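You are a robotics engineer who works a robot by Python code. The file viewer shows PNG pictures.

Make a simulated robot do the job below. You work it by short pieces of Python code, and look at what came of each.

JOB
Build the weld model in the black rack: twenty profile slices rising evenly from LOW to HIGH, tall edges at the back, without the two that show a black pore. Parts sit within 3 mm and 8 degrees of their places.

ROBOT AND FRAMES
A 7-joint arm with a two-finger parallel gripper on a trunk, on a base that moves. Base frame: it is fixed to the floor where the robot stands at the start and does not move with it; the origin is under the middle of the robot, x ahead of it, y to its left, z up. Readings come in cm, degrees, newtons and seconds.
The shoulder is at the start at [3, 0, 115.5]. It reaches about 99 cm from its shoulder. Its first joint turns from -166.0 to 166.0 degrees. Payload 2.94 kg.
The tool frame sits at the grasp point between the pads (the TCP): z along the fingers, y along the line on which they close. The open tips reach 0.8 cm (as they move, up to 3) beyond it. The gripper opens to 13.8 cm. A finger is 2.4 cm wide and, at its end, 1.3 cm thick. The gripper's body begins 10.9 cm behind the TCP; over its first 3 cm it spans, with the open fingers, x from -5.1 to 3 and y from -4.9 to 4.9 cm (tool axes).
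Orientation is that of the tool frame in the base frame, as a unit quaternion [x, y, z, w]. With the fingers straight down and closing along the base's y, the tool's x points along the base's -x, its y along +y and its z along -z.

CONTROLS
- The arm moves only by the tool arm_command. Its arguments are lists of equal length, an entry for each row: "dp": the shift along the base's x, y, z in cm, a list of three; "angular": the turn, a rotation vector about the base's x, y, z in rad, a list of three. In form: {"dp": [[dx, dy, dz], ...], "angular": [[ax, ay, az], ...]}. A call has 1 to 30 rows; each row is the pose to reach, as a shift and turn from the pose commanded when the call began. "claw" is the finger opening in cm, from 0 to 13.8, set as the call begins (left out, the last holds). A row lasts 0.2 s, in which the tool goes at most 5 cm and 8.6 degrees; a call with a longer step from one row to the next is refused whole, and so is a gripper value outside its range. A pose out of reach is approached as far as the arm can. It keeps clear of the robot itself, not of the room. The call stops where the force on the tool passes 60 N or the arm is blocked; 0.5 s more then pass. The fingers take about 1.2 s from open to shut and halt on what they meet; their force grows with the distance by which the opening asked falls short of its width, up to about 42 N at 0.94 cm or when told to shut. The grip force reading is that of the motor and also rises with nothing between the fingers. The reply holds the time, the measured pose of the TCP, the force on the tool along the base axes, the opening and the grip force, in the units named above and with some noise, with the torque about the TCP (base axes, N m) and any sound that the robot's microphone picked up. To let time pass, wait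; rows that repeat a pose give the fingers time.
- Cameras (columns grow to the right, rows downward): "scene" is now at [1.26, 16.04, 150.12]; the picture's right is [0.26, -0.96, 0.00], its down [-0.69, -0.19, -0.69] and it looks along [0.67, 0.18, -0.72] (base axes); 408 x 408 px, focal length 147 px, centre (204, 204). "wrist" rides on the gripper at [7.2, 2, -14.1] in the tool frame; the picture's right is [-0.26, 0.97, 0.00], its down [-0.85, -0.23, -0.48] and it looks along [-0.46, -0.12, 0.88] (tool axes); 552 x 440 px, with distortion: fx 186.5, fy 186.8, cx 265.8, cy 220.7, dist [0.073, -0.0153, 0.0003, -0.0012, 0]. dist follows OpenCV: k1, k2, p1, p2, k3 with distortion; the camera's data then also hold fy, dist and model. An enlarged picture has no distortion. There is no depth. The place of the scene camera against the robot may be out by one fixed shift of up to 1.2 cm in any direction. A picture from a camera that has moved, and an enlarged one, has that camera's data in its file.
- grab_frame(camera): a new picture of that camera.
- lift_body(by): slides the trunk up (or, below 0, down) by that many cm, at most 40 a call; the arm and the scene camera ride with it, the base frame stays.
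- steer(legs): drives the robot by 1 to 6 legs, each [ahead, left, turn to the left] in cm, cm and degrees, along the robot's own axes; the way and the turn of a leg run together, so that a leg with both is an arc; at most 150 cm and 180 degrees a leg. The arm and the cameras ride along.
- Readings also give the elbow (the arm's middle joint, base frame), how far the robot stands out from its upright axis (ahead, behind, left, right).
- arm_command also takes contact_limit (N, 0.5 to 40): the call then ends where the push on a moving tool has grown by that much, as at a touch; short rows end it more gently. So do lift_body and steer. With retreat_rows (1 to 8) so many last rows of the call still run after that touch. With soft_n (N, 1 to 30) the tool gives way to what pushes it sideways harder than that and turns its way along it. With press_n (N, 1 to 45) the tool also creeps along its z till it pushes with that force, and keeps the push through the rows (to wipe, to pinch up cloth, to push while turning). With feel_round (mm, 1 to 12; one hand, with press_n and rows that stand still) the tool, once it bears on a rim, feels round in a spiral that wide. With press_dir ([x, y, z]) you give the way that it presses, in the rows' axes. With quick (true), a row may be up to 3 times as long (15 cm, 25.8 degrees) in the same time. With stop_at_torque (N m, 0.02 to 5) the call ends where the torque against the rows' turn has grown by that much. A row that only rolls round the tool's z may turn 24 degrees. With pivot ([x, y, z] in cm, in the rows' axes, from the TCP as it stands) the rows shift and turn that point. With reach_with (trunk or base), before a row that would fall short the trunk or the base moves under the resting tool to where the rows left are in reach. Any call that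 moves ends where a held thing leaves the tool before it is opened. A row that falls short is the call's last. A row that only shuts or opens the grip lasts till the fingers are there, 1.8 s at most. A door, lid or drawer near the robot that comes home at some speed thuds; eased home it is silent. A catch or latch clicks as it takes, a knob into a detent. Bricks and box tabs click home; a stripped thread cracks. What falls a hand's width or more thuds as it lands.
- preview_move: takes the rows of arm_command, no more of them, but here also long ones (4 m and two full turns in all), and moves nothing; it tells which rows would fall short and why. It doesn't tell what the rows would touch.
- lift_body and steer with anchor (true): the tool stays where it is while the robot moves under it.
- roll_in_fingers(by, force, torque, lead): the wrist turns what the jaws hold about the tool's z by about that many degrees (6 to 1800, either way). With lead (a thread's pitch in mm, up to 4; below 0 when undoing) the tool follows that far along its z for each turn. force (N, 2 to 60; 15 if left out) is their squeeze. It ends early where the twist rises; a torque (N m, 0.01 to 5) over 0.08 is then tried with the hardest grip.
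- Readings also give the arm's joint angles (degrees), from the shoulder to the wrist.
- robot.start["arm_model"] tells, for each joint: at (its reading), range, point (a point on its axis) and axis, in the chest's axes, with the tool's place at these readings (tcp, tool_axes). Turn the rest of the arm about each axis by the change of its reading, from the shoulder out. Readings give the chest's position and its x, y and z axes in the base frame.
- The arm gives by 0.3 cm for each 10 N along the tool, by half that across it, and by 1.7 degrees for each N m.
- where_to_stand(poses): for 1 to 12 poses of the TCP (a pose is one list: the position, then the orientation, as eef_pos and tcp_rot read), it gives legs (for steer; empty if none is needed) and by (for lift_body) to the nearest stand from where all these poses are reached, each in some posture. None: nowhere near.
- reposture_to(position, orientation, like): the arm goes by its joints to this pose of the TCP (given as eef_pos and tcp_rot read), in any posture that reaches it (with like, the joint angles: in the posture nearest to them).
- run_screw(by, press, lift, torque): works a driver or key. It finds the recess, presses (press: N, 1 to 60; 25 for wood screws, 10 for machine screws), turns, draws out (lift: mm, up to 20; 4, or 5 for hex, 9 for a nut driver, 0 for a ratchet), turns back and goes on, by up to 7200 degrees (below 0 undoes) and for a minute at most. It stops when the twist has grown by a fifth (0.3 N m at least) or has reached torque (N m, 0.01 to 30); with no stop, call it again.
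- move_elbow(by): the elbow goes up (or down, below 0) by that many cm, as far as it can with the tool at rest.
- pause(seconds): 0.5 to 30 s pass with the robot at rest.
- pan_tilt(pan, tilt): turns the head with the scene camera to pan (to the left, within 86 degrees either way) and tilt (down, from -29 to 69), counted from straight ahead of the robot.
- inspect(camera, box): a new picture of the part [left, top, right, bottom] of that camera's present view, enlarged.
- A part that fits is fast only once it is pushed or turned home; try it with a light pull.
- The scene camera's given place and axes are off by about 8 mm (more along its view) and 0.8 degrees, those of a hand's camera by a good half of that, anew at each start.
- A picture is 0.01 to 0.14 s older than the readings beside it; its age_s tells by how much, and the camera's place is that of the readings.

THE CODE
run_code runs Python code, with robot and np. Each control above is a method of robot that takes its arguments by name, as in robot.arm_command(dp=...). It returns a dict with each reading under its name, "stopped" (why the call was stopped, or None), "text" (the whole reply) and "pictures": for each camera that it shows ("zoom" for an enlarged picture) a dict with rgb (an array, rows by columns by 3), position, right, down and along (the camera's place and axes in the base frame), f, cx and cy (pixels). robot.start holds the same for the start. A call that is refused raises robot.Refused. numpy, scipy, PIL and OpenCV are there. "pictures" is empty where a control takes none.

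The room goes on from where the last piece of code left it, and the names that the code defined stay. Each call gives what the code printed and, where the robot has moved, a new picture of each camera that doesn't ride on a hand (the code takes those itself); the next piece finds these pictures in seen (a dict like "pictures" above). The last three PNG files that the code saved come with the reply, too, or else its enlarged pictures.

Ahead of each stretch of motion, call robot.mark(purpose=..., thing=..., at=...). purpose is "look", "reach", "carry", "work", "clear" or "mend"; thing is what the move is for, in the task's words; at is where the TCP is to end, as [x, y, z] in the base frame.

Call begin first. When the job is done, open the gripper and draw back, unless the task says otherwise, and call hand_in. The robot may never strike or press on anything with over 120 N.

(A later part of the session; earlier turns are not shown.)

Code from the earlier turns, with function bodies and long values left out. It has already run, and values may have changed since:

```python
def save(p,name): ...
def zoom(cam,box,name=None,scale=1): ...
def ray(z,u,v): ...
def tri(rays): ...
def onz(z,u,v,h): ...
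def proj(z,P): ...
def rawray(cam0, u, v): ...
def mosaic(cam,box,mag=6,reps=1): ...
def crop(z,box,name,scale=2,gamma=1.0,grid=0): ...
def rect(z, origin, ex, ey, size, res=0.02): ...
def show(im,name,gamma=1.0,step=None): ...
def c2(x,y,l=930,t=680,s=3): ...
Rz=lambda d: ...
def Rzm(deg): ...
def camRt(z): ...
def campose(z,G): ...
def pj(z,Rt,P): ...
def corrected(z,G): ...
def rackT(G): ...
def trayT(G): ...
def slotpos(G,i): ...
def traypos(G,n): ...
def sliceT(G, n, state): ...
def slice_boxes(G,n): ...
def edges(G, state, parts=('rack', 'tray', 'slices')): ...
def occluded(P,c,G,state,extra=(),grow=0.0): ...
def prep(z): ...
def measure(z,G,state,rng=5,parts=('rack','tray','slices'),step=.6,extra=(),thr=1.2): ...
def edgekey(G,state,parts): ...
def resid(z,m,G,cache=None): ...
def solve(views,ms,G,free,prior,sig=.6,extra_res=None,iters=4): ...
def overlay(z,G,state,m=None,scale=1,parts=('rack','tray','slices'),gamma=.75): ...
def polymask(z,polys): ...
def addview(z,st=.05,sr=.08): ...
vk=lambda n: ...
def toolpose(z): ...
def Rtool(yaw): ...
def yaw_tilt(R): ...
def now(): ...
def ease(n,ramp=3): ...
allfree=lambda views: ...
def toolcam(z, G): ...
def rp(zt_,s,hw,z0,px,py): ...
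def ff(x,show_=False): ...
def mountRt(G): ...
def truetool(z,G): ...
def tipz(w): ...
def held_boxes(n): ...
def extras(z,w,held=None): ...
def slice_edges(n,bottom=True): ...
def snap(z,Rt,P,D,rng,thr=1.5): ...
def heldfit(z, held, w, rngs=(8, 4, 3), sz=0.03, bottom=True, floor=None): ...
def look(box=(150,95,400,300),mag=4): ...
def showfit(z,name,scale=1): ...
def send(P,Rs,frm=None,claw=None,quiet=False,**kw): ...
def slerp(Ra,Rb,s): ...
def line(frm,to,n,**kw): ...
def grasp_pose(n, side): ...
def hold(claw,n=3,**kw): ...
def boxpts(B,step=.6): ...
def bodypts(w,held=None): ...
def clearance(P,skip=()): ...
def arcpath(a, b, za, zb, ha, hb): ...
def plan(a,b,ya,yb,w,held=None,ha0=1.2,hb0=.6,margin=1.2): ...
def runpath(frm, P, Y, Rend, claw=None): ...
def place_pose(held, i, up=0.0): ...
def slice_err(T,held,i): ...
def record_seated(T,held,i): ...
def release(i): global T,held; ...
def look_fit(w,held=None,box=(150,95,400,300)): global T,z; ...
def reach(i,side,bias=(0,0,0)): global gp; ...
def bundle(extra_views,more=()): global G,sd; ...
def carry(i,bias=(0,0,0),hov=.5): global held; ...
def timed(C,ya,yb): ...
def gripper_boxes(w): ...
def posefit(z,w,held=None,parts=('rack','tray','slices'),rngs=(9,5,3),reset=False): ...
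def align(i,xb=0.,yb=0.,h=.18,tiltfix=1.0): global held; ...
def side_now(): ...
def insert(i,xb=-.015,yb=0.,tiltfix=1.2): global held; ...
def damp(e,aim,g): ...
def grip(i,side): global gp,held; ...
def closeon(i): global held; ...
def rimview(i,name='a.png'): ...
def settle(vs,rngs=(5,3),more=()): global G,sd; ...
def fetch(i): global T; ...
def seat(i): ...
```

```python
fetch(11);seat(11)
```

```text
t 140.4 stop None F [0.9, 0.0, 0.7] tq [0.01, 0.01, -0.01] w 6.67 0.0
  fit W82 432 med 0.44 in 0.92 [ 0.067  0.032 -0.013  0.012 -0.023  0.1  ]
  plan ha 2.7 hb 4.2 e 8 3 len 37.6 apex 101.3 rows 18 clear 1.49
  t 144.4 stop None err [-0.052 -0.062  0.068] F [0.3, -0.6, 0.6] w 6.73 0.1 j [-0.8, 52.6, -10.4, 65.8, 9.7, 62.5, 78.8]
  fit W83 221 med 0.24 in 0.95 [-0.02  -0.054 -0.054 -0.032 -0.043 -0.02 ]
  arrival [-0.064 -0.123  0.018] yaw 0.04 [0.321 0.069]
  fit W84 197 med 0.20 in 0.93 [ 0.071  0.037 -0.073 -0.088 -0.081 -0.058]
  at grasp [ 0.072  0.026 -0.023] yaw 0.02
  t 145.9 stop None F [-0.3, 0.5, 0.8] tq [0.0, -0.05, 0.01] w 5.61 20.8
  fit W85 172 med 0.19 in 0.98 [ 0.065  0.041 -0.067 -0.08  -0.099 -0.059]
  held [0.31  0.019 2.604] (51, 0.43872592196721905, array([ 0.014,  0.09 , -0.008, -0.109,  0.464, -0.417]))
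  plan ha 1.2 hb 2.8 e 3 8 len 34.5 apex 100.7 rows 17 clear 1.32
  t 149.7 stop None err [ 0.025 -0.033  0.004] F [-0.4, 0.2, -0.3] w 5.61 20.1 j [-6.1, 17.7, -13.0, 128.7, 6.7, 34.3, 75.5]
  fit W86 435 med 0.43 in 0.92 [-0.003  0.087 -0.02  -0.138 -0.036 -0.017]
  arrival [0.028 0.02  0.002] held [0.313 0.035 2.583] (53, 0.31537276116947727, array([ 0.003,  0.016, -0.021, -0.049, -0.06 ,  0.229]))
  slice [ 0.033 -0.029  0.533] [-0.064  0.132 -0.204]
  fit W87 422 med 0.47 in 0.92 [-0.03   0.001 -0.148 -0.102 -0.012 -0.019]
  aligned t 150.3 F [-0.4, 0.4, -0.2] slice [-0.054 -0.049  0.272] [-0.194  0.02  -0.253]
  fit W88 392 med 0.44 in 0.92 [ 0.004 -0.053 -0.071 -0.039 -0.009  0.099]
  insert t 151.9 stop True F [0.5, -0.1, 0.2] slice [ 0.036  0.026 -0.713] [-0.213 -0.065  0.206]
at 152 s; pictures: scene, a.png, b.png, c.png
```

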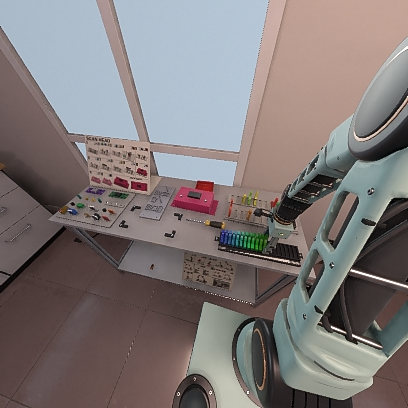

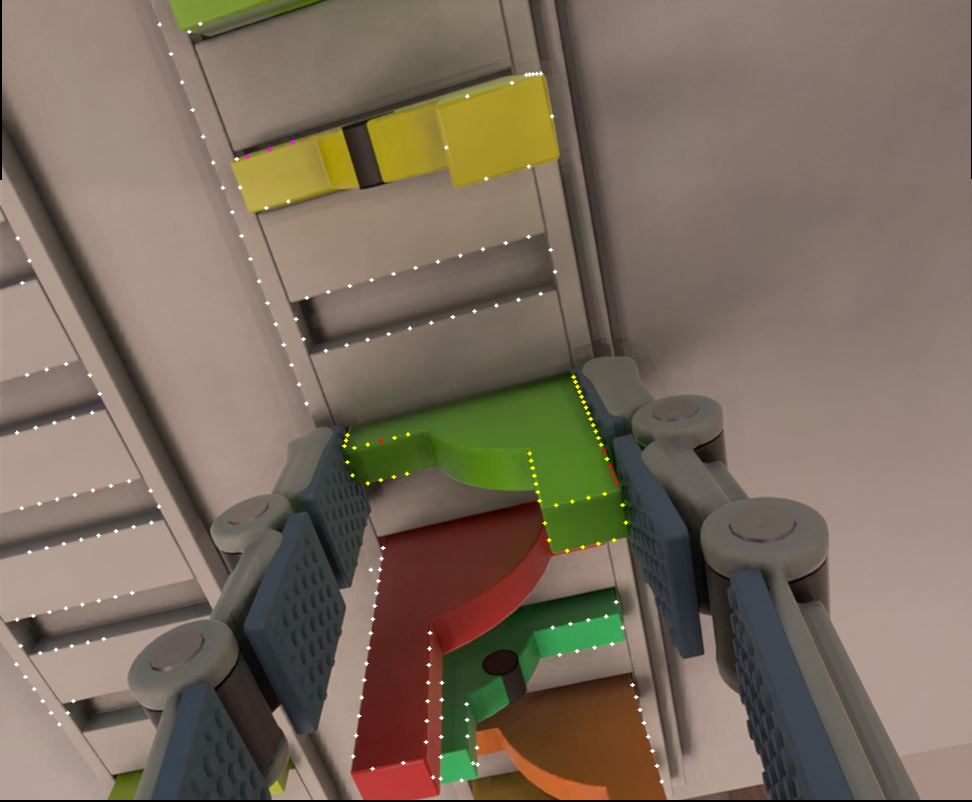

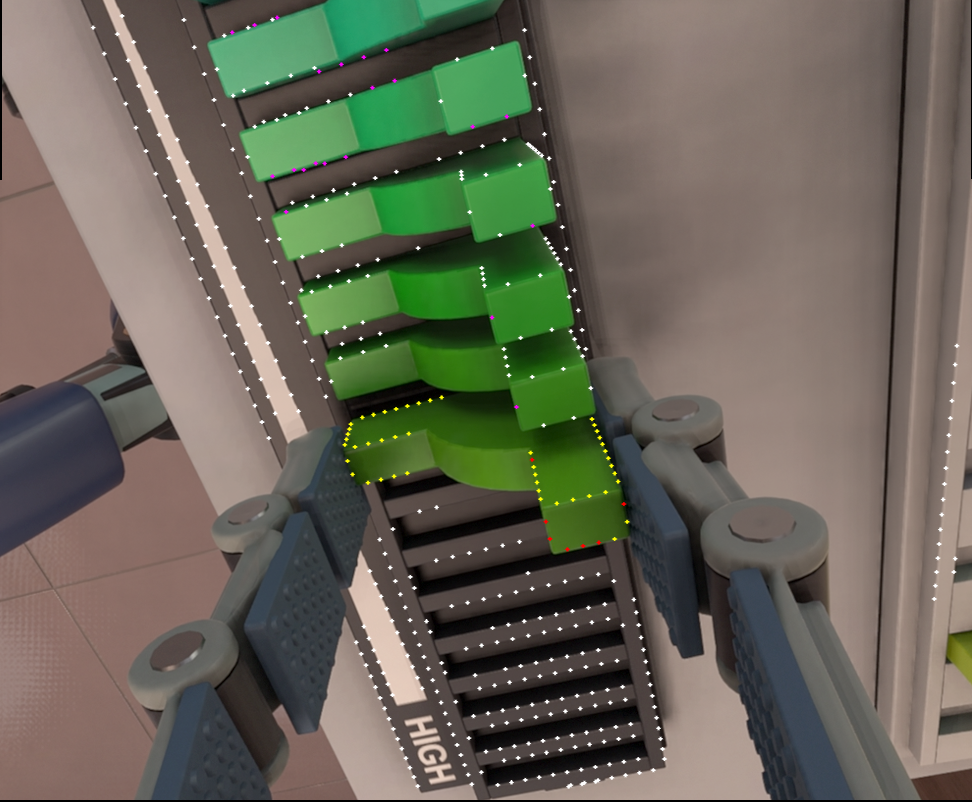

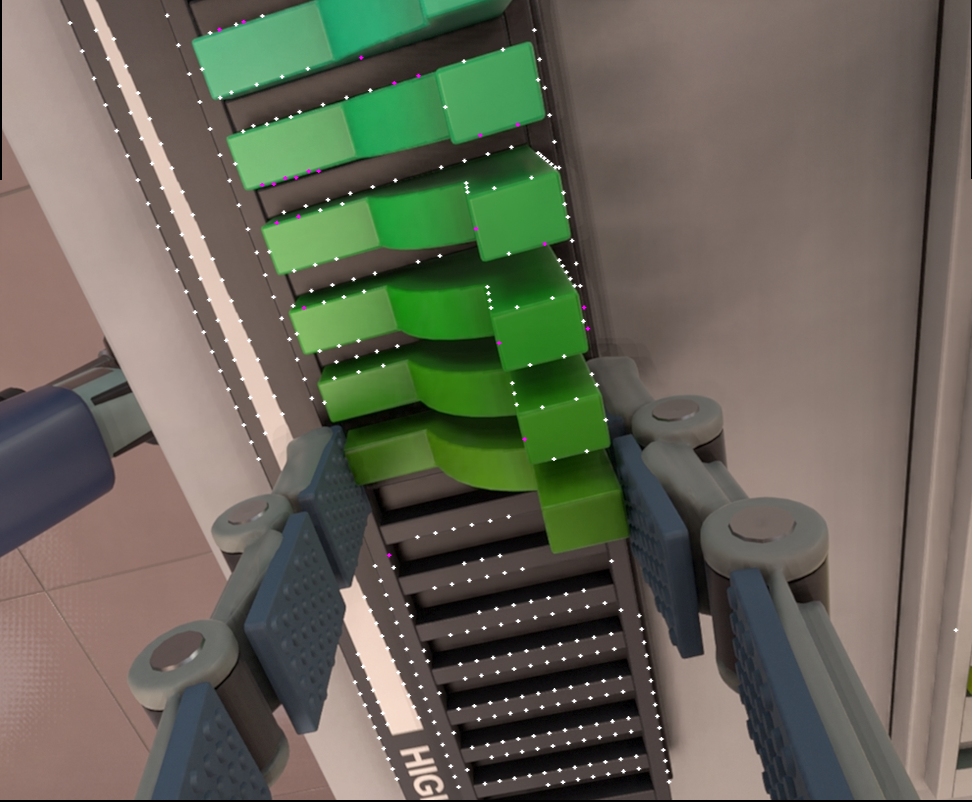

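```python
fetch(12);seat(12)
```

```text
t 152.4 stop None F [-0.7, -0.4, 0.1] tq [-0.03, -0.04, 0.04] w 6.73 0.1
  fit W89 428 med 0.46 in 0.91 [ 0.003 -0.05  -0.06  -0.034 -0.002  0.099]
  plan ha 1.2 hb 4.2 e 11 4 len 38.4 apex 102.0 rows 18 clear 1.31
  t 156.3 stop None err [-0.175  0.115  0.271] F [0.2, -0.9, 0.2] w 6.73 0.0 j [-10.1, 52.0, -10.6, 66.7, 9.4, 62.2, 88.1]
  fit W90 249 med 0.18 in 0.96 [ 0.141 -0.019 -0.113 -0.058 -0.076 -0.012]
  arrival [-0.017  0.082  0.163] yaw -0.13 [-0.052  0.007]
  fit W91 224 med 0.24 in 0.95 [ 0.135 -0.064 -0.091 -0.026  0.014  0.121]
  at grasp [0.148 0.002 0.132] yaw -0.15
  t 158.1 stop None F [-0.8, -0.1, -0.5] tq [0.01, 0.02, 0.03] w 5.61 20.8
  fit W92 198 med 0.17 in 0.97 [ 0.132 -0.065 -0.09  -0.008  0.014  0.114]
  held [0.351 0.032 2.755] (53, 0.5117012113329913, array([ 0.035,  0.127, -0.009, -0.297,  0.507, -0.307]))
  plan ha 5.7 hb 4.3 e 5 5 len 41.8 apex 102.7 rows 20 clear 1.44
  t 162.4 stop None err [-0.103 -0.156 -0.158] F [0.3, -0.4, -0.8] w 5.61 21.2 j [-4.7, 18.1, -14.8, 128.4, 8.0, 34.5, 71.5]
  fit W93 379 med 0.41 in 0.94 [-0.077  0.108 -0.034 -0.088 -0.002  0.062]
  arrival [-0.172 -0.071 -0.181] held [0.337 0.041 2.733] (55, 0.3823485505923079, array([-0.014,  0.009, -0.022, -0.2  ,  0.085,  0.457]))
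  slice [-0.175 -0.124  0.351] [ 0.099 -0.04  -0.571]
  fit W94 394 med 0.41 in 0.94 [-0.007  0.036 -0.109 -0.051 -0.042  0.09 ]
  aligned t 163.1 F [-0.2, 0.3, 0.0] slice [0.085 0.034 0.255] [-0.048 -0.144  0.186]
  fit W95 374 med 0.46 in 0.93 [-0.14  -0.024 -0.055 -0.104 -0.002  0.021]
  insert t 165.0 stop True F [1.1, 0.1, 0.4] slice [-0.038 -0.035 -0.604] [ 0.076 -0.346  0.05 ]
at 165 s; pictures: scene, a.png, b.png, c.png
```

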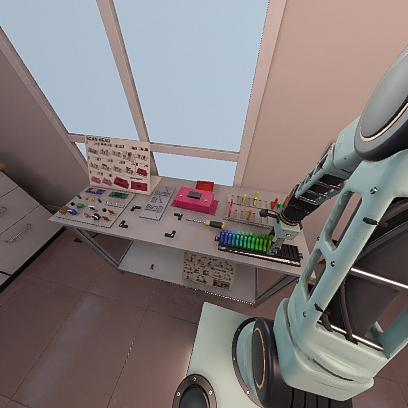

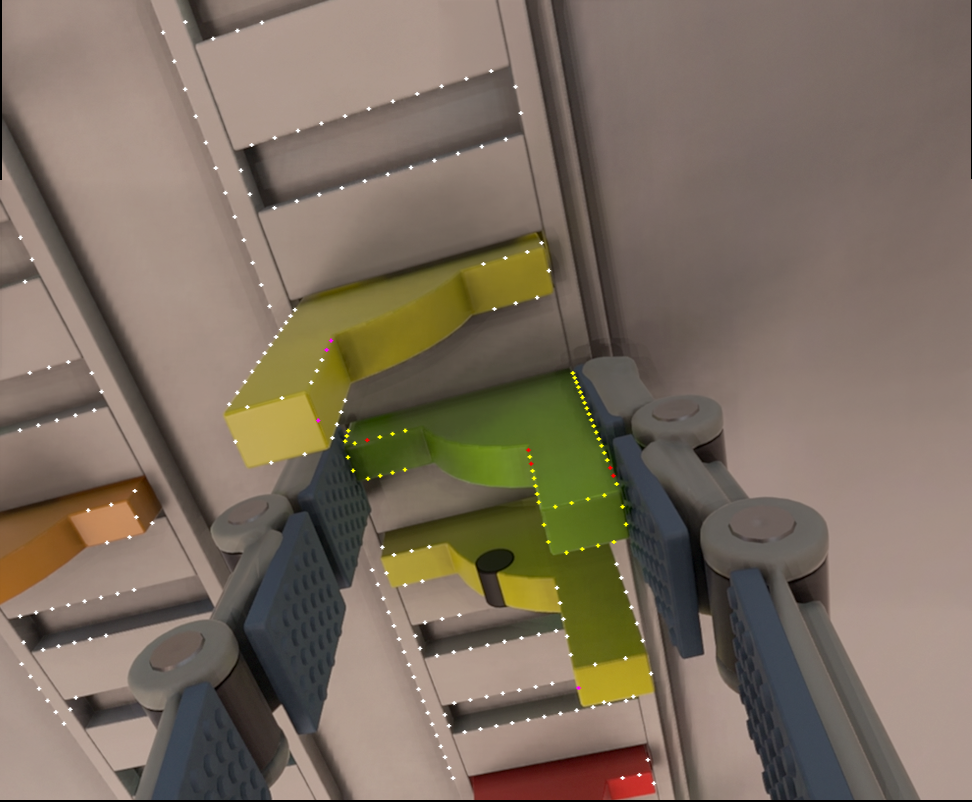

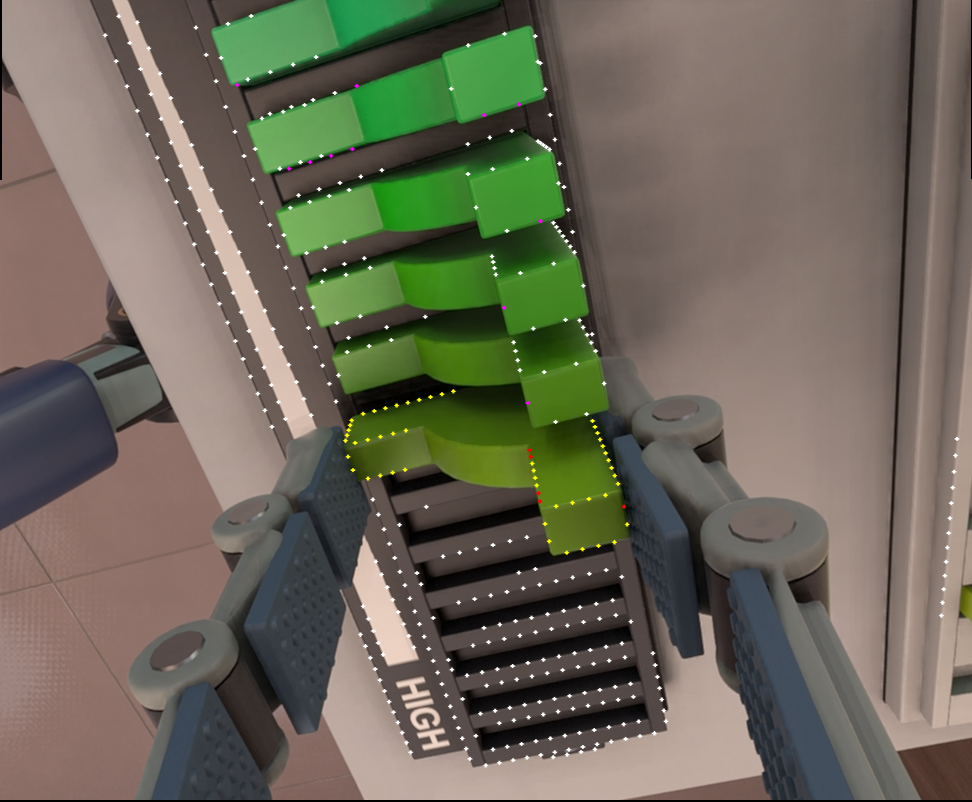

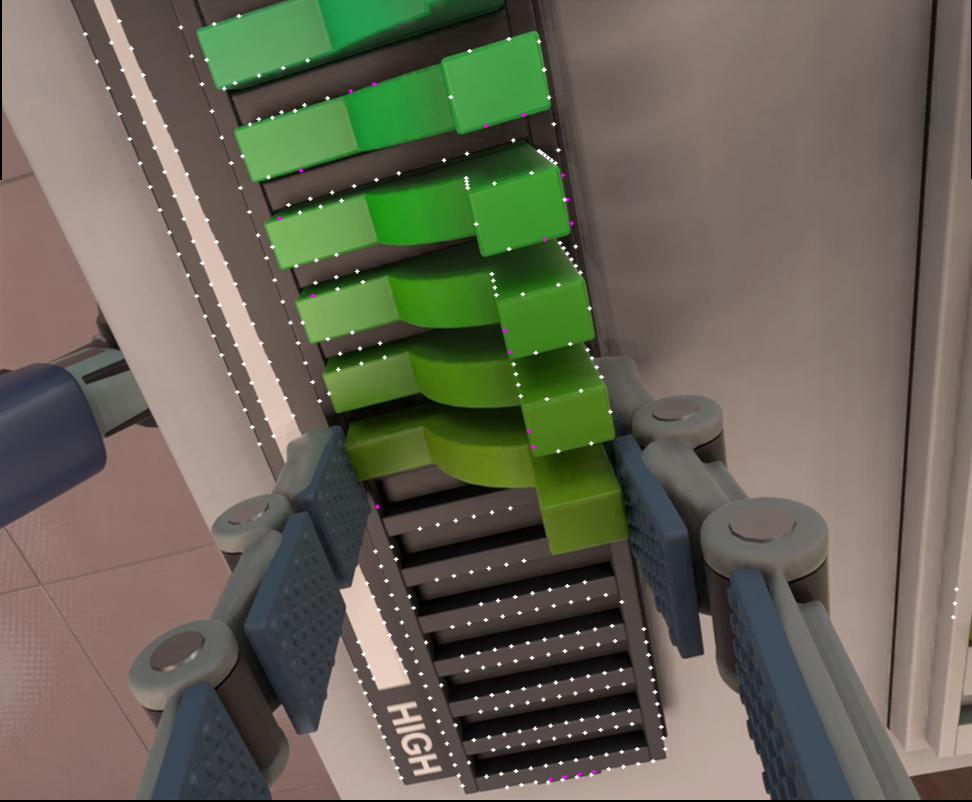

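```python
fetch(13);seat(13)
```

```text
t 165.6 stop None F [-0.2, 0.2, -0.8] tq [0.01, 0.04, 0.01] w 6.66 0.0
  fit W96 426 med 0.47 in 0.91 [ 0.115  0.025 -0.059 -0.039 -0.016  0.06 ]
  plan ha 1.2 hb 1.2 e 5 3 len 23.0 apex 98.0 rows 13 clear 1.23
  t 168.7 stop None err [ 0.013  0.117 -0.094] F [-0.2, -0.2, -0.5] w 6.73 0.1 j [4.8, 39.6, -14.6, 91.7, 12.1, 50.4, 64.9]
  fit W97 233 med 0.23 in 0.94 [ 0.067 -0.135 -0.03  -0.029  0.021 -0.015]
  arrival [ 0.073 -0.025 -0.12 ] yaw -0.02 [0.102 0.119]
  fit W98 221 med 0.24 in 0.93 [ 0.037 -0.009  0.015  0.025  0.016 -0.056]
  at grasp [-0.056  0.084  0.053] yaw -0.04
  t 170.3 stop None F [-0.3, 0.9, 1.3] tq [0.02, -0.01, -0.02] w 5.59 21.0
  fit W99 197 med 0.25 in 0.93 [ 0.042 -0.006  0.016  0.025  0.039 -0.041]
  held [-0.397  0.007  2.653] (61, 0.24002095263341486, array([ 0.002, -0.049, -0.006,  0.429, -0.456, -0.22 ]))
  plan ha 1.2 hb 4.3 e 3 5 len 26.0 apex 100.6 rows 30 clear 1.23
  t 176.6 stop None err [ 0.123 -0.02   0.182] F [-0.1, -0.6, -0.9] w 5.59 20.2 j [28.5, 18.9, 19.6, 127.5, -10.8, 35.2, -93.5]
  fit W100 394 med 0.43 in 0.87 [-0.065  0.089 -0.118  0.054  0.086  0.011]
  arrival [0.035 0.083 0.069] held [-0.37   0.046  2.648] (84, 0.18292246288537556, array([ 0.027,  0.039, -0.005,  0.125, -0.202,  0.119]))
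  slice [-0.012 -0.009  0.582] [-0.083  0.11  -0.459]
  fit W101 378 med 0.45 in 0.86 [-0.037  0.029 -0.088  0.024  0.085 -0.05 ]
  aligned t 177.4 F [0.7, -0.3, 0.8] slice [-0.089 -0.121  0.188] [0.056 0.125 0.046]
  fit W102 345 med 0.42 in 0.88 [ 0.    -0.016 -0.085 -0.015  0.095 -0.019]
  insert t 178.6 stop False F [-0.1, -0.4, -0.4] slice [ 0.007  0.007 -0.713] [0.011 0.086 0.038]
at 179 s; pictures: scene, a.png, b.png, c.png
```

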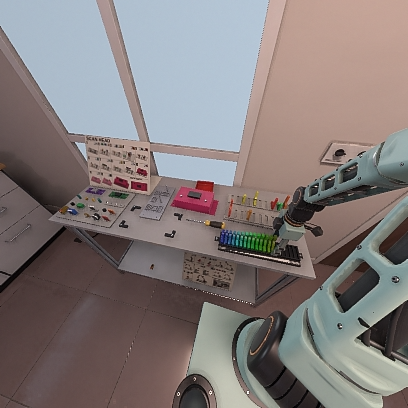

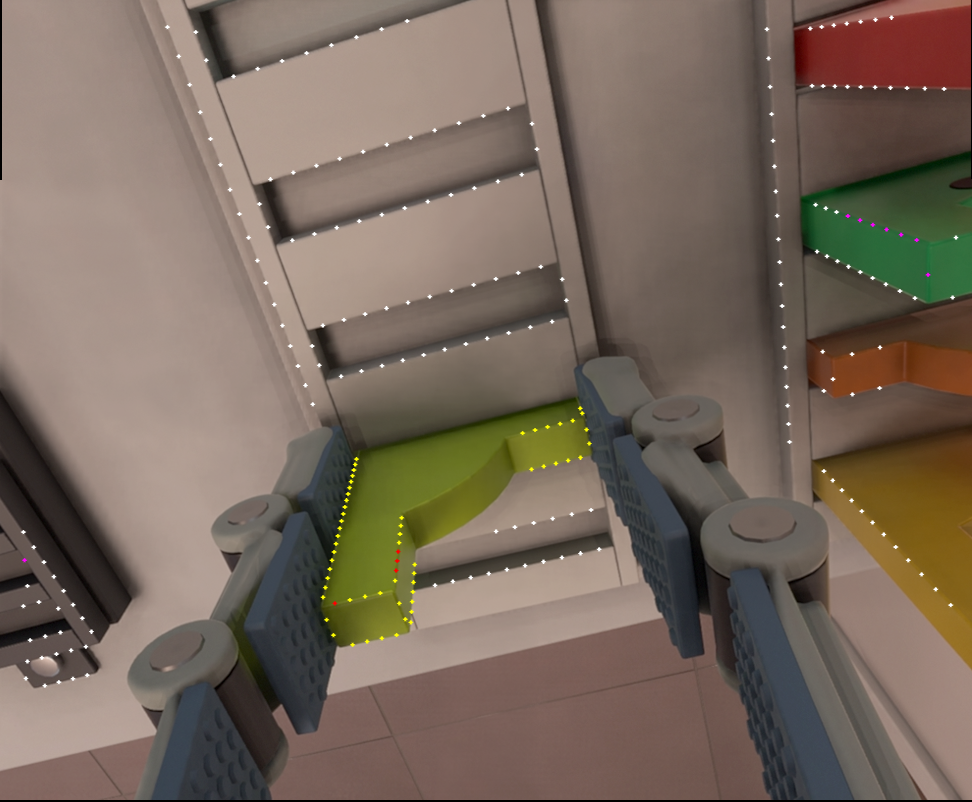

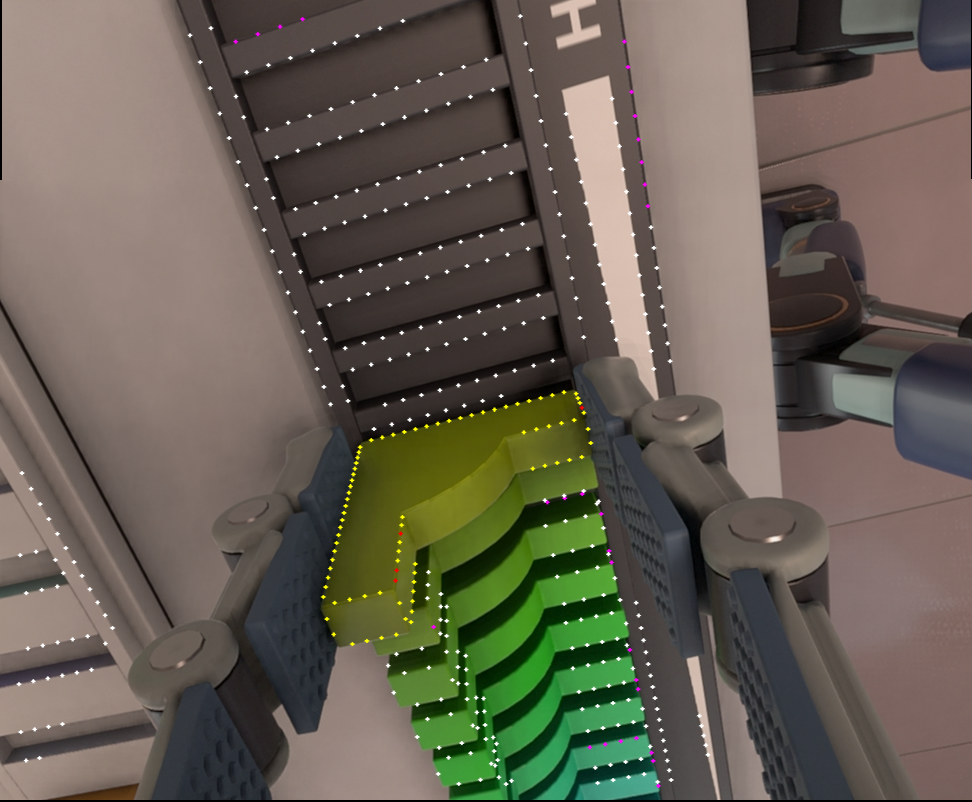

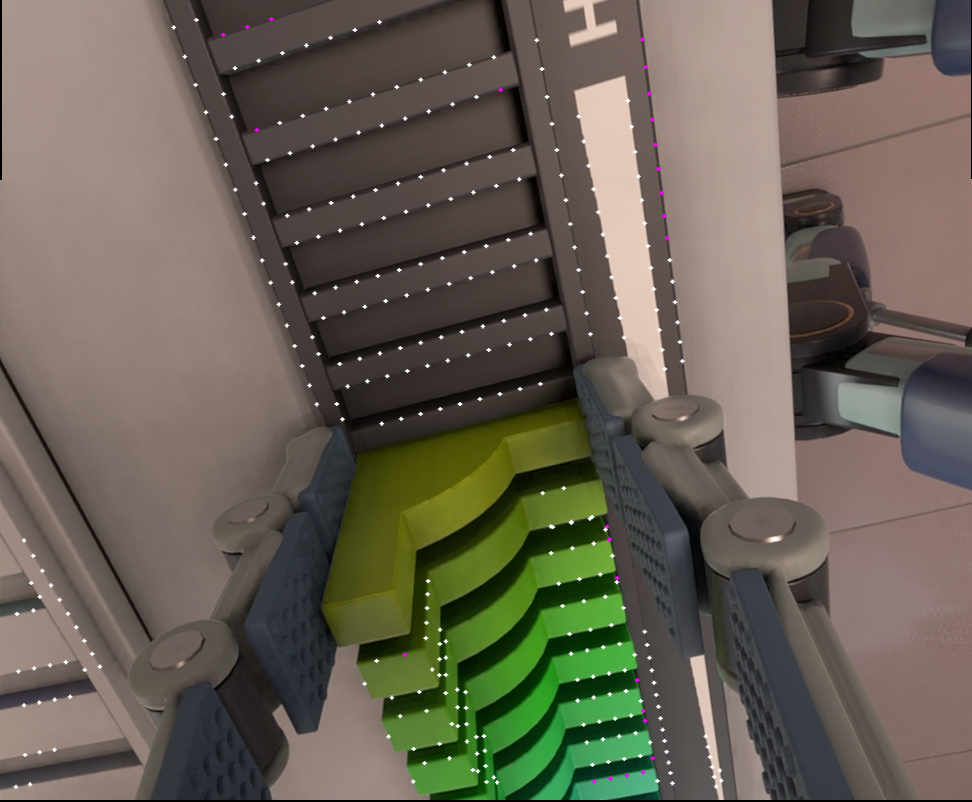

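```python
fetch(14)
```

```text
t 179.1 stop None F [0.2, 0.3, -0.5] tq [0.0, 0.0, 0.02] w 6.66 0.2
  fit W103 411 med 0.45 in 0.88 [-0.015 -0.016 -0.078 -0.026  0.07  -0.018]
  plan ha 4.2 hb 1.2 e 4 11 len 40.9 apex 102.0 rows 19 clear 1.51
  t 183.2 stop None err [ 0.097 -0.216 -0.188] F [-0.2, 0.6, 0.0] w 6.71 0.2 j [2.5, 53.9, 19.3, 65.4, -17.3, 63.2, -74.4]
  fit W104 206 med 0.19 in 0.94 [ 0.092  0.091  0.004  0.038  0.031 -0.044]
  arrival [ 0.187 -0.117 -0.18 ] yaw 0.33 [ 0.104 -0.11 ]
  fit W105 192 med 0.21 in 0.95 [ 0.082  0.025 -0.119 -0.005  0.008  0.022]
  at grasp [0.087 0.009 0.055] yaw -0.21
  t 184.9 stop None F [0.7, -0.4, 0.9] tq [-0.02, -0.02, -0.01] w 5.61 20.7
  fit W106 166 med 0.17 in 0.97 [ 0.081  0.023 -0.119  0.01   0.008  0.021]
  held [0.361 0.044 2.678] (56, 0.33680231477166833, array([ 0.015, -0.038, -0.012, -0.241,  0.192,  0.292]))
  plan ha 1.2 hb 4.3 e 8 8 len 42.5 apex 103.0 rows 30 clear 1.37
  t 191.0 stop None err [-0.169  0.164  0.065] F [0.3, 0.2, -0.6] w 5.61 20.5 j [-0.5, 19.2, -16.1, 126.6, 9.2, 35.4, 64.5]
  fit W107 315 med 0.40 in 0.87 [-0.018 -0.102 -0.075 -0.091 -0.027  0.049]
  arrival [-0.173  0.039  0.001] held [0.374 0.045 2.66 ] (53, 0.38146011656948, array([ 0.014,  0.001, -0.018, -0.183,  0.388,  0.397]))
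  slice [-0.052 -0.128  0.532] [ 0.595 -0.152 -0.047]
at 191 s; pictures: scene, a.png, b.png
```

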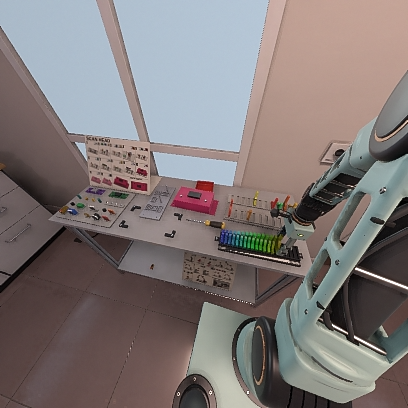

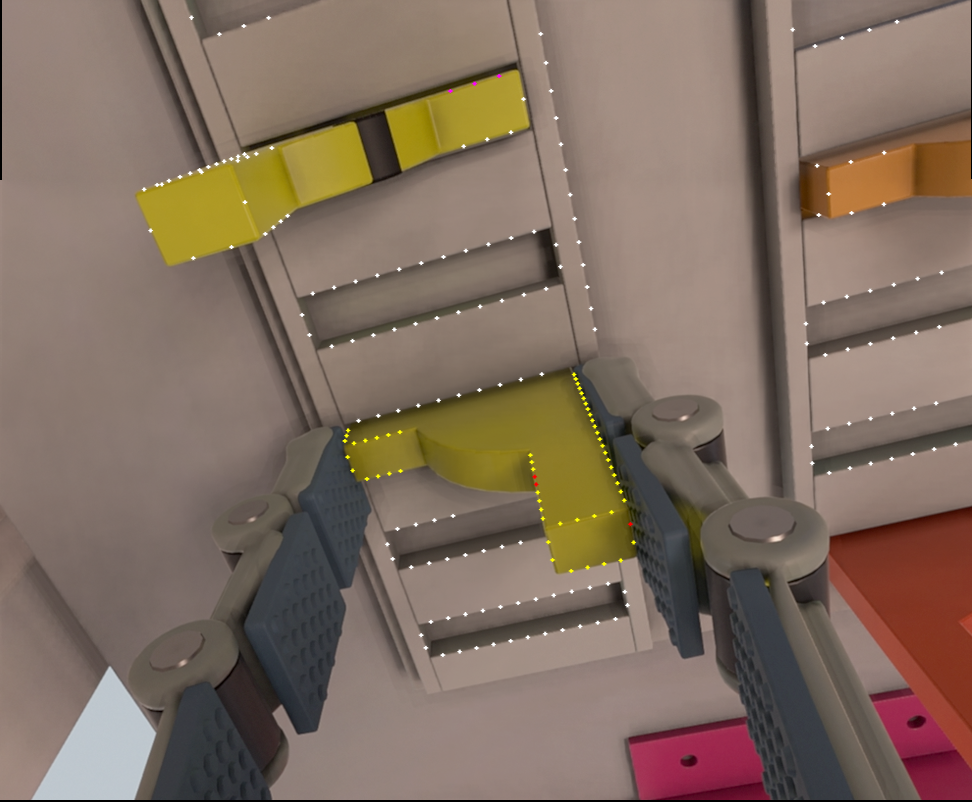

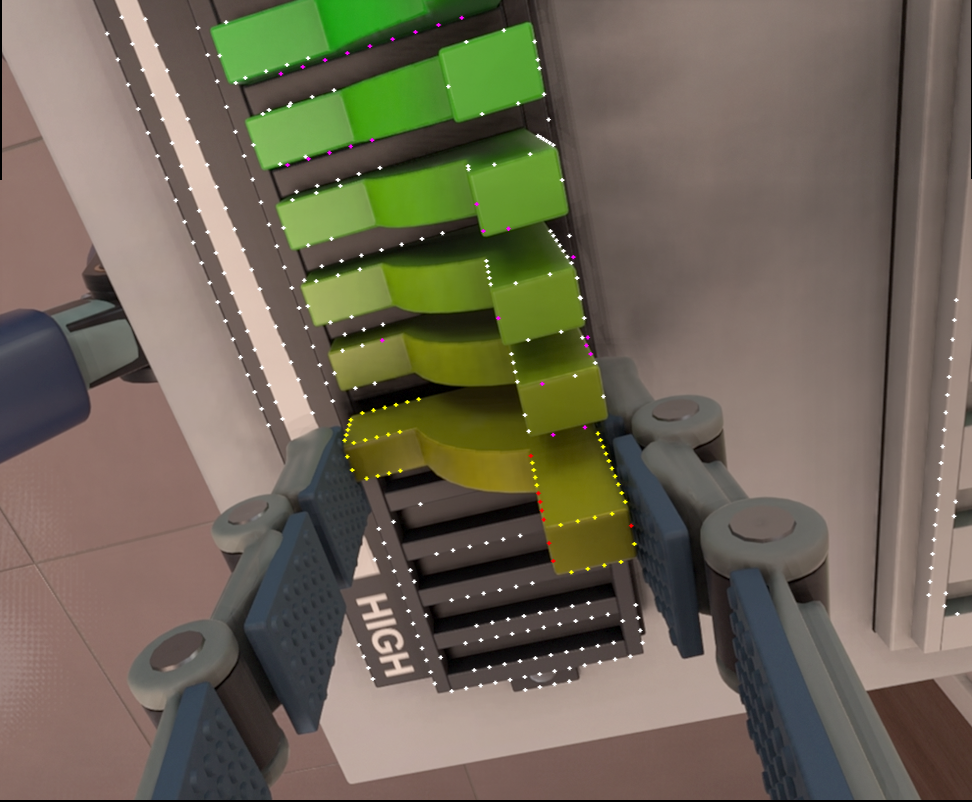

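```python
seat(14);fetch(15)
```

```text
fit W108 324 med 0.46 in 0.87 [-0.019  0.038 -0.077 -0.061 -0.069  0.04 ]
  aligned t 191.8 F [-0.2, -0.5, -0.3] slice [ 0.03  -0.     0.126] [ 0.508 -0.198 -0.045]
  fit W109 308 med 0.46 in 0.88 [-0.004 -0.018 -0.03  -0.06  -0.03   0.028]
  insert t 193.0 stop False F [0.8, 0.3, -0.3] slice [ 0.042  0.016 -0.707] [ 0.482 -0.286 -0.057]
  t 193.6 stop None F [0.4, 0.0, -0.1] tq [-0.04, -0.01, -0.02] w 6.74 0.1
  fit W110 334 med 0.46 in 0.89 [-0.005 -0.023 -0.02  -0.031 -0.047  0.038]
  plan ha 2.7 hb 5.7 e 8 3 len 40.2 apex 102.1 rows 19 clear 1.37
  t 197.6 stop None err [-0.034 -0.013  0.304] F [0.1, 0.0, -0.7] w 6.65 0.0 j [8.9, 57.1, -13.5, 57.2, 12.5, 67.0, 67.6]
  fit W111 162 med 0.37 in 0.90 [ 0.05   0.01  -0.166 -0.039  0.025  0.007]
  arrival [ 0.012 -0.013  0.143] yaw -0.00 [ 0.14  -0.059]
  fit W112 159 med 0.39 in 0.90 [ 0.051 -0.079 -0.142  0.01  -0.016  0.007]
  at grasp [ 0.041 -0.123  0.075] yaw -0.04
  t 199.3 stop None F [-0.4, 0.3, 1.1] tq [-0.01, -0.05, 0.03] w 5.58 21.2
  fit W113 128 med 0.36 in 0.90 [ 0.061 -0.079 -0.155  0.016  0.008  0.013]
  held [-0.164  0.034  2.7  ] (54, 0.338934071572198, array([ 0.034,  0.071, -0.006,  0.148,  0.463,  0.533]))
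  plan ha 5.7 hb 4.3 e 8 3 len 41.5 apex 103.2 rows 30 clear 1.32
  t 205.9 stop None err [-0.059  0.205 -0.028] F [0.1, 0.1, 0.1] w 5.58 21.7 j [33.0, 19.9, 19.3, 126.1, -10.6, 35.5, -99.0]
  fit W114 370 med 0.40 in 0.89 [ 0.003 -0.083 -0.071 -0.021  0.075  0.011]
  arrival [-0.076  0.117 -0.103] held [-0.174  0.043  2.686] (85, 0.19250248902076306, array([-0.01 ,  0.008, -0.014,  0.279, -0.162, -0.196]))
  slice [-0.071  0.08   0.421] [ 0.112 -0.363 -0.227]
at 206 s; pictures: scene, c.png, a.png, b.png
```

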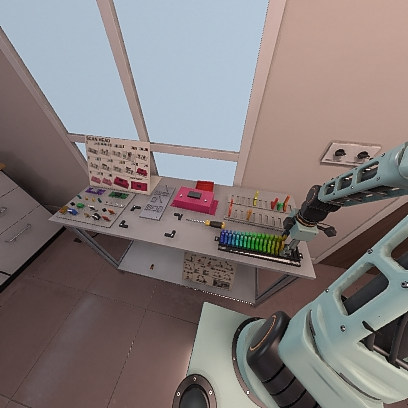

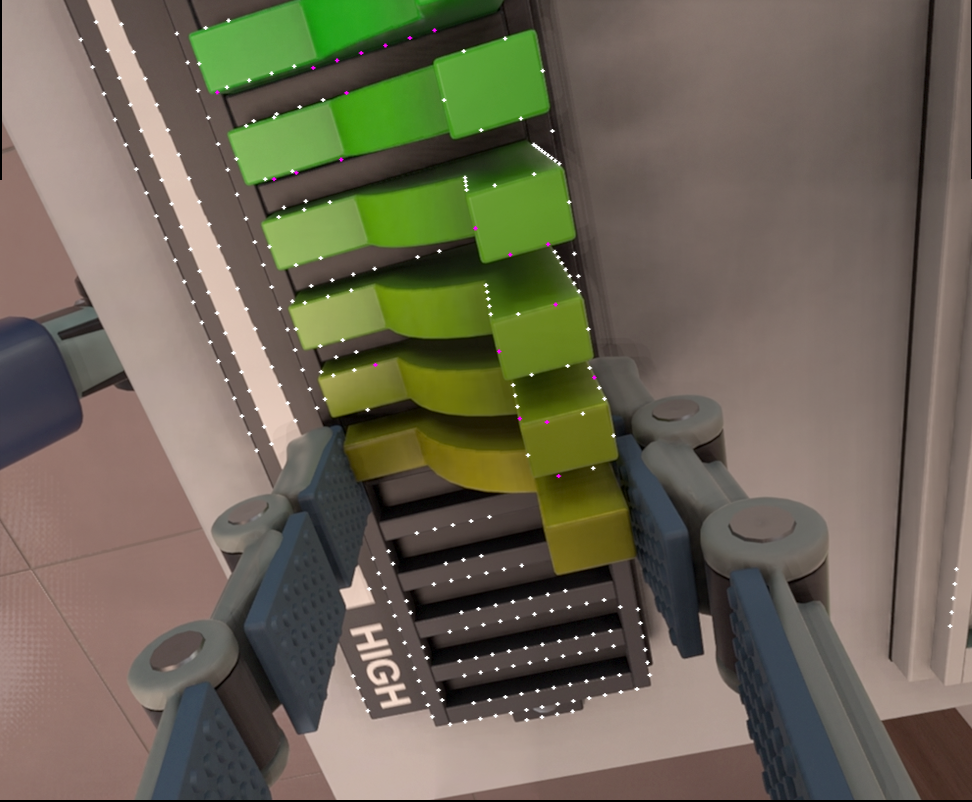

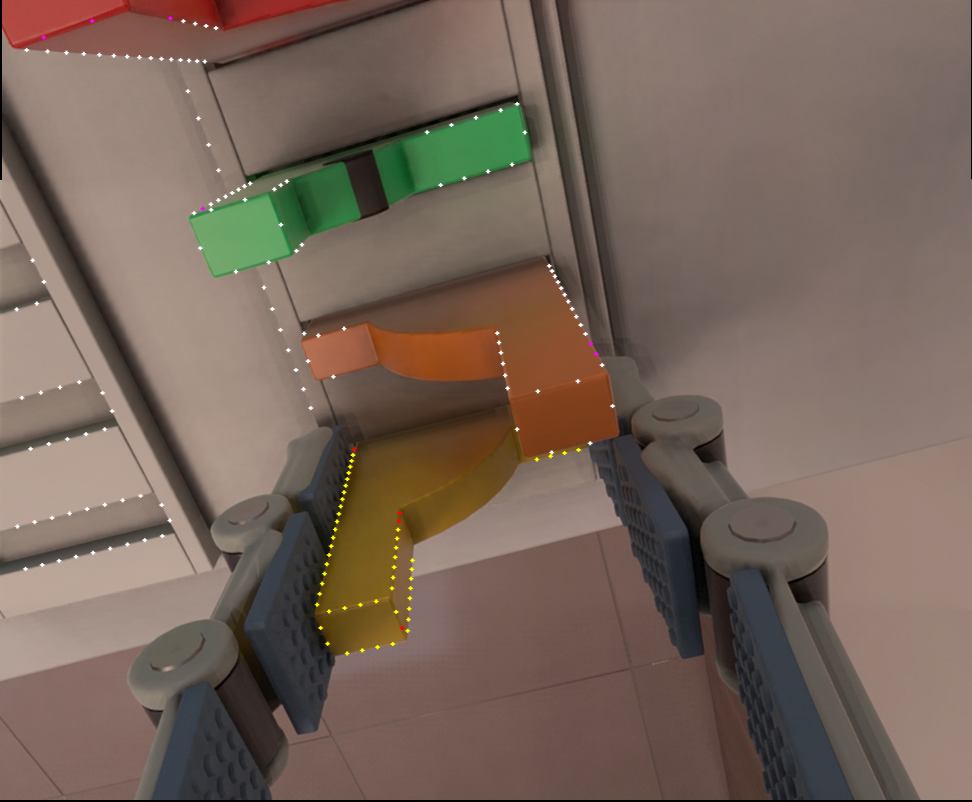

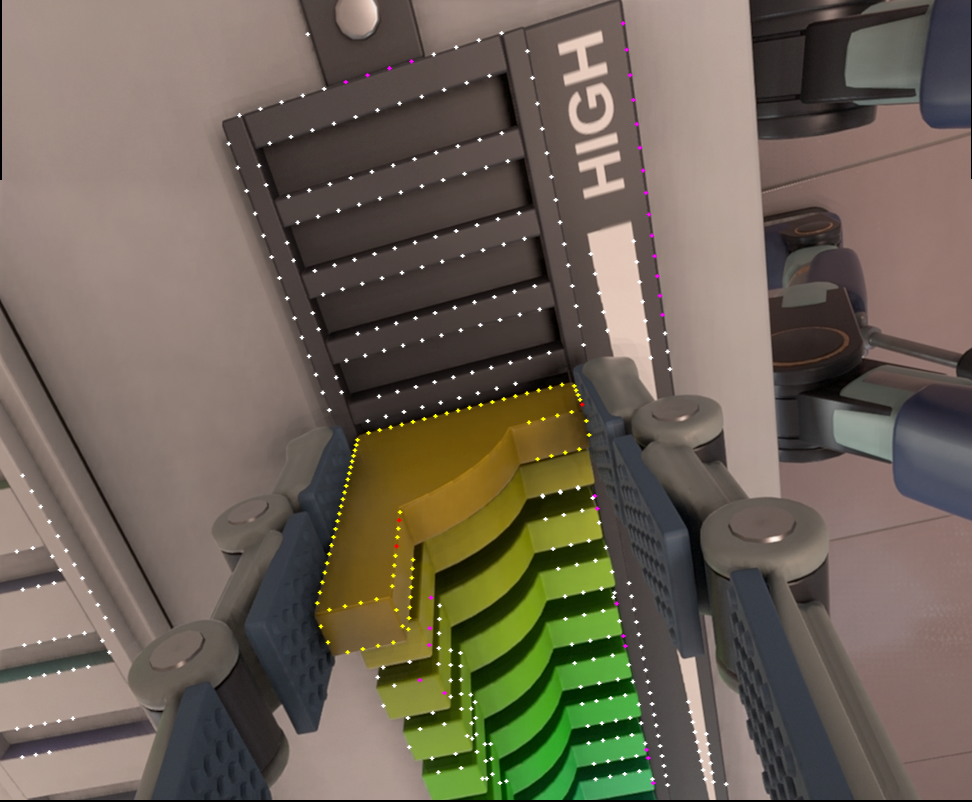

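```python
seat(15);fetch(16)
```

```text
fit W115 363 med 0.40 in 0.89 [0.158 0.08  0.002 0.05  0.04  0.013]
  aligned t 206.8 F [-0.3, 0.1, 0.5] slice [0.043 0.092 0.209] [ 0.144 -0.369  0.27 ]
  fit W116 312 med 0.39 in 0.89 [-0.107  0.116 -0.115 -0.005  0.168 -0.016]
  insert t 208.4 stop True F [-0.1, 0.0, 0.3] slice [-0.068 -0.062 -0.679] [ 0.137 -0.329 -0.211]
  t 209.1 stop None F [0.2, 0.3, 0.6] tq [-0.01, 0.02, -0.01] w 6.72 0.5
  fit W117 393 med 0.43 in 0.86 [-0.103  0.117 -0.116 -0.011  0.156 -0.026]
  plan ha 1.2 hb 1.2 e 11 4 len 29.5 apex 100.7 rows 14 clear 1.46
  t 212.1 stop None err [ 0.127 -0.097  0.023] F [-0.2, -0.2, -0.1] w 6.67 0.1 j [9.5, 37.5, 20.5, 96.8, -16.4, 48.7, -73.3]
  fit W118 241 med 0.17 in 0.99 [ 0.016  0.049  0.017  0.003 -0.03  -0.083]
  arrival [ 0.161 -0.049  0.041] yaw 0.23 [-0.034  0.021]
  fit W119 217 med 0.18 in 0.98 [ 0.16   0.028 -0.075 -0.076  0.008 -0.062]
  at grasp [ 0.062 -0.087 -0.073] yaw 0.23
  t 213.9 stop None F [-0.9, -0.8, -0.1] tq [0.02, 0.03, 0.02] w 5.61 20.6
  fit W120 186 med 0.15 in 1.00 [ 0.037 -0.008 -0.128  0.005  0.02  -0.05 ]
  held [0.26  0.041 2.518] (56, 0.26228033196415507, array([ 0.019, -0.018, -0.015, -0.026,  0.174, -0.053]))
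  plan ha 1.2 hb 5.8 e 5 5 len 34.0 apex 102.0 rows 30 clear 1.34
  t 220.2 stop None err [-0.142  0.331  0.176] F [-0.8, 0.6, 0.1] w 5.61 20.5 j [4.7, 20.4, -15.3, 124.6, 9.0, 36.3, 60.7]
  fit W121 247 med 0.28 in 0.91 [-0.013 -0.147 -0.062 -0.006 -0.046 -0.013]
  arrival [-0.146  0.183  0.114] held [0.268 0.036 2.498] (49, 0.4924272384317746, array([ 0.008, -0.005, -0.02 , -0.003,  0.207,  0.287]))
  slice [-0.026 -0.001  0.645] [ 0.28   0.067 -0.013]
at 220 s; pictures: scene, c.png, a.png, b.png
```

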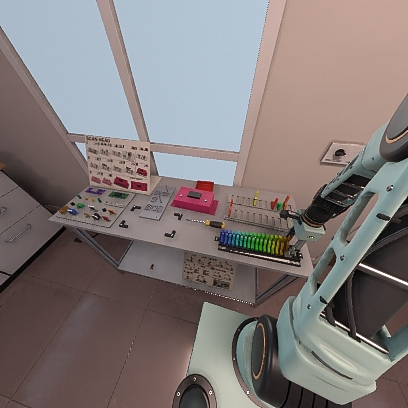

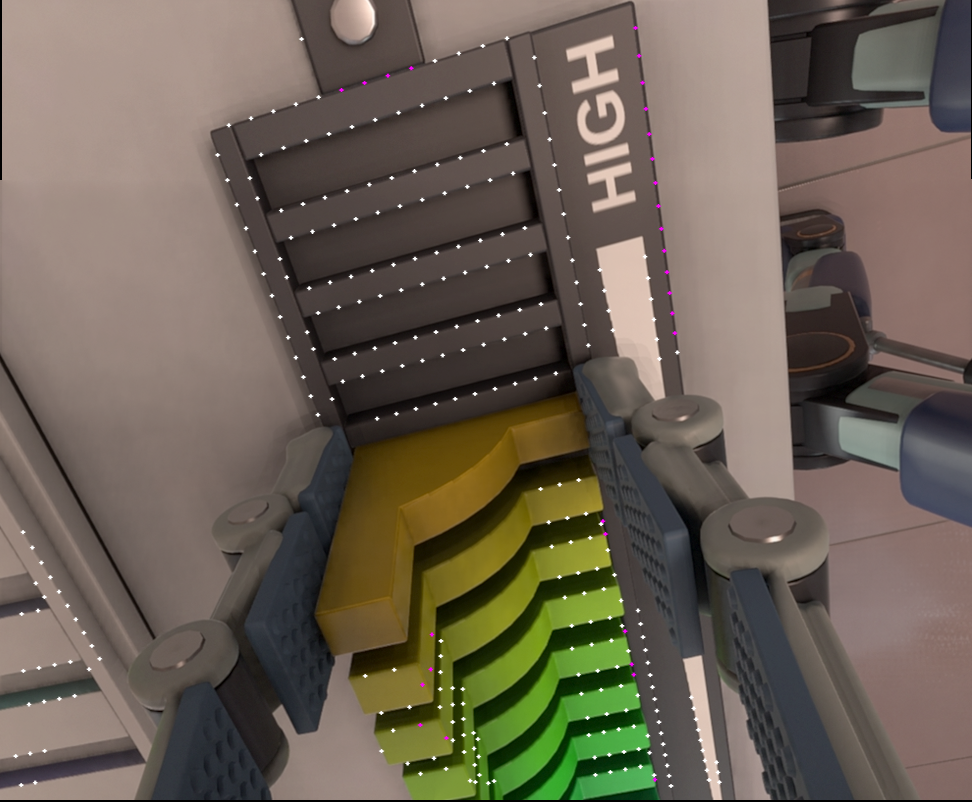

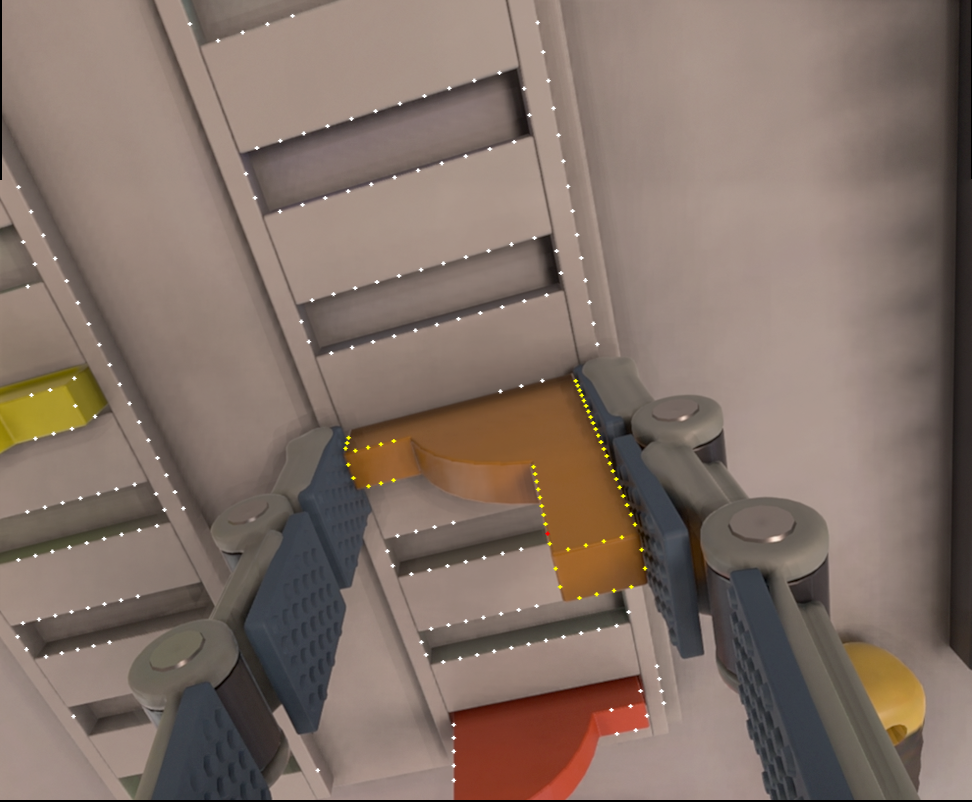

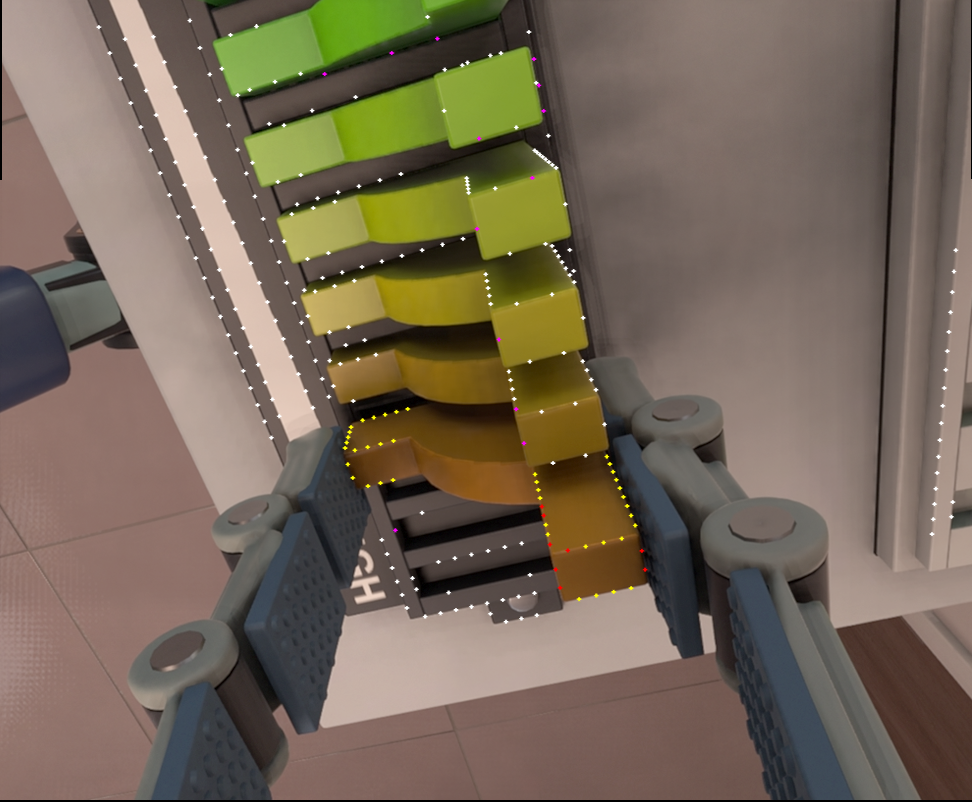

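```python
seat(16);fetch(17)
```

```text
fit W122 236 med 0.30 in 0.94 [-0.037  0.016 -0.063 -0.017 -0.057 -0.067]
  aligned t 221.0 F [0.0, -1.0, -0.4] slice [ 0.064 -0.096  0.199] [ 0.19  -0.057  0.03 ]
  fit W123 224 med 0.34 in 0.93 [-0.092 -0.129 -0.042 -0.012 -0.062  0.018]
  insert t 222.2 stop False F [1.1, 0.4, -0.8] slice [-0.046 -0.019 -0.67 ] [ 0.17  -0.107 -0.005]
  t 222.8 stop None F [0.0, 0.3, 0.9] tq [0.0, 0.02, -0.01] w 6.66 0.0
  fit W124 251 med 0.39 in 0.94 [-0.091 -0.127 -0.034 -0.007 -0.057  0.01 ]
  plan ha 4.2 hb 5.7 e 8 3 len 40.6 apex 102.7 rows 19 clear 1.46
  t 226.8 stop None err [-0.103  0.042  0.079] F [0.1, 0.5, 0.3] w 6.66 0.0 j [6.3, 55.5, -13.6, 60.5, 12.4, 65.0, 69.4]
  fit W125 184 med 0.30 in 0.91 [ 0.008 -0.082 -0.104 -0.076 -0.013 -0.035]
  arrival [-0.096 -0.058 -0.016] yaw 0.12 [-0.028 -0.144]
  fit W126 171 med 0.27 in 0.91 [ 0.146 -0.071 -0.065 -0.098  0.001  0.04 ]
  at grasp [0.021 0.011 0.013] yaw 0.12
  t 228.6 stop None F [-0.5, -0.1, 1.9] tq [0.0, 0.12, -0.07] w 5.61 20.7
  fit W127 144 med 0.23 in 0.91 [ 0.047 -0.087 -0.06  -0.023 -0.03   0.004]
  held [0.367 0.039 2.677] (58, 0.5275557147528962, array([ 0.049,  0.063, -0.007, -0.198,  0.483, -0.907]))
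  plan ha 1.2 hb 5.8 e 3 5 len 36.6 apex 101.9 rows 18 clear 1.37
  t 232.5 stop None err [-0.111  0.002 -0.157] F [-0.5, 0.0, 0.2] w 5.61 20.6 j [5.8, 21.6, -17.0, 123.2, 9.9, 36.7, 58.0]
  fit W128 237 med 0.38 in 0.87 [ 0.055 -0.053 -0.038 -0.04  -0.038  0.028]
  arrival [-0.043 -0.061 -0.191] held [0.354 0.052 2.643] (49, 0.4544417204174991, array([-0.013,  0.013, -0.033, -0.353, -0.323,  0.547]))
  slice [-0.045 -0.127  0.353] [-0.345 -0.135 -0.295]
at 233 s; pictures: scene, c.png, a.png, b.png
```

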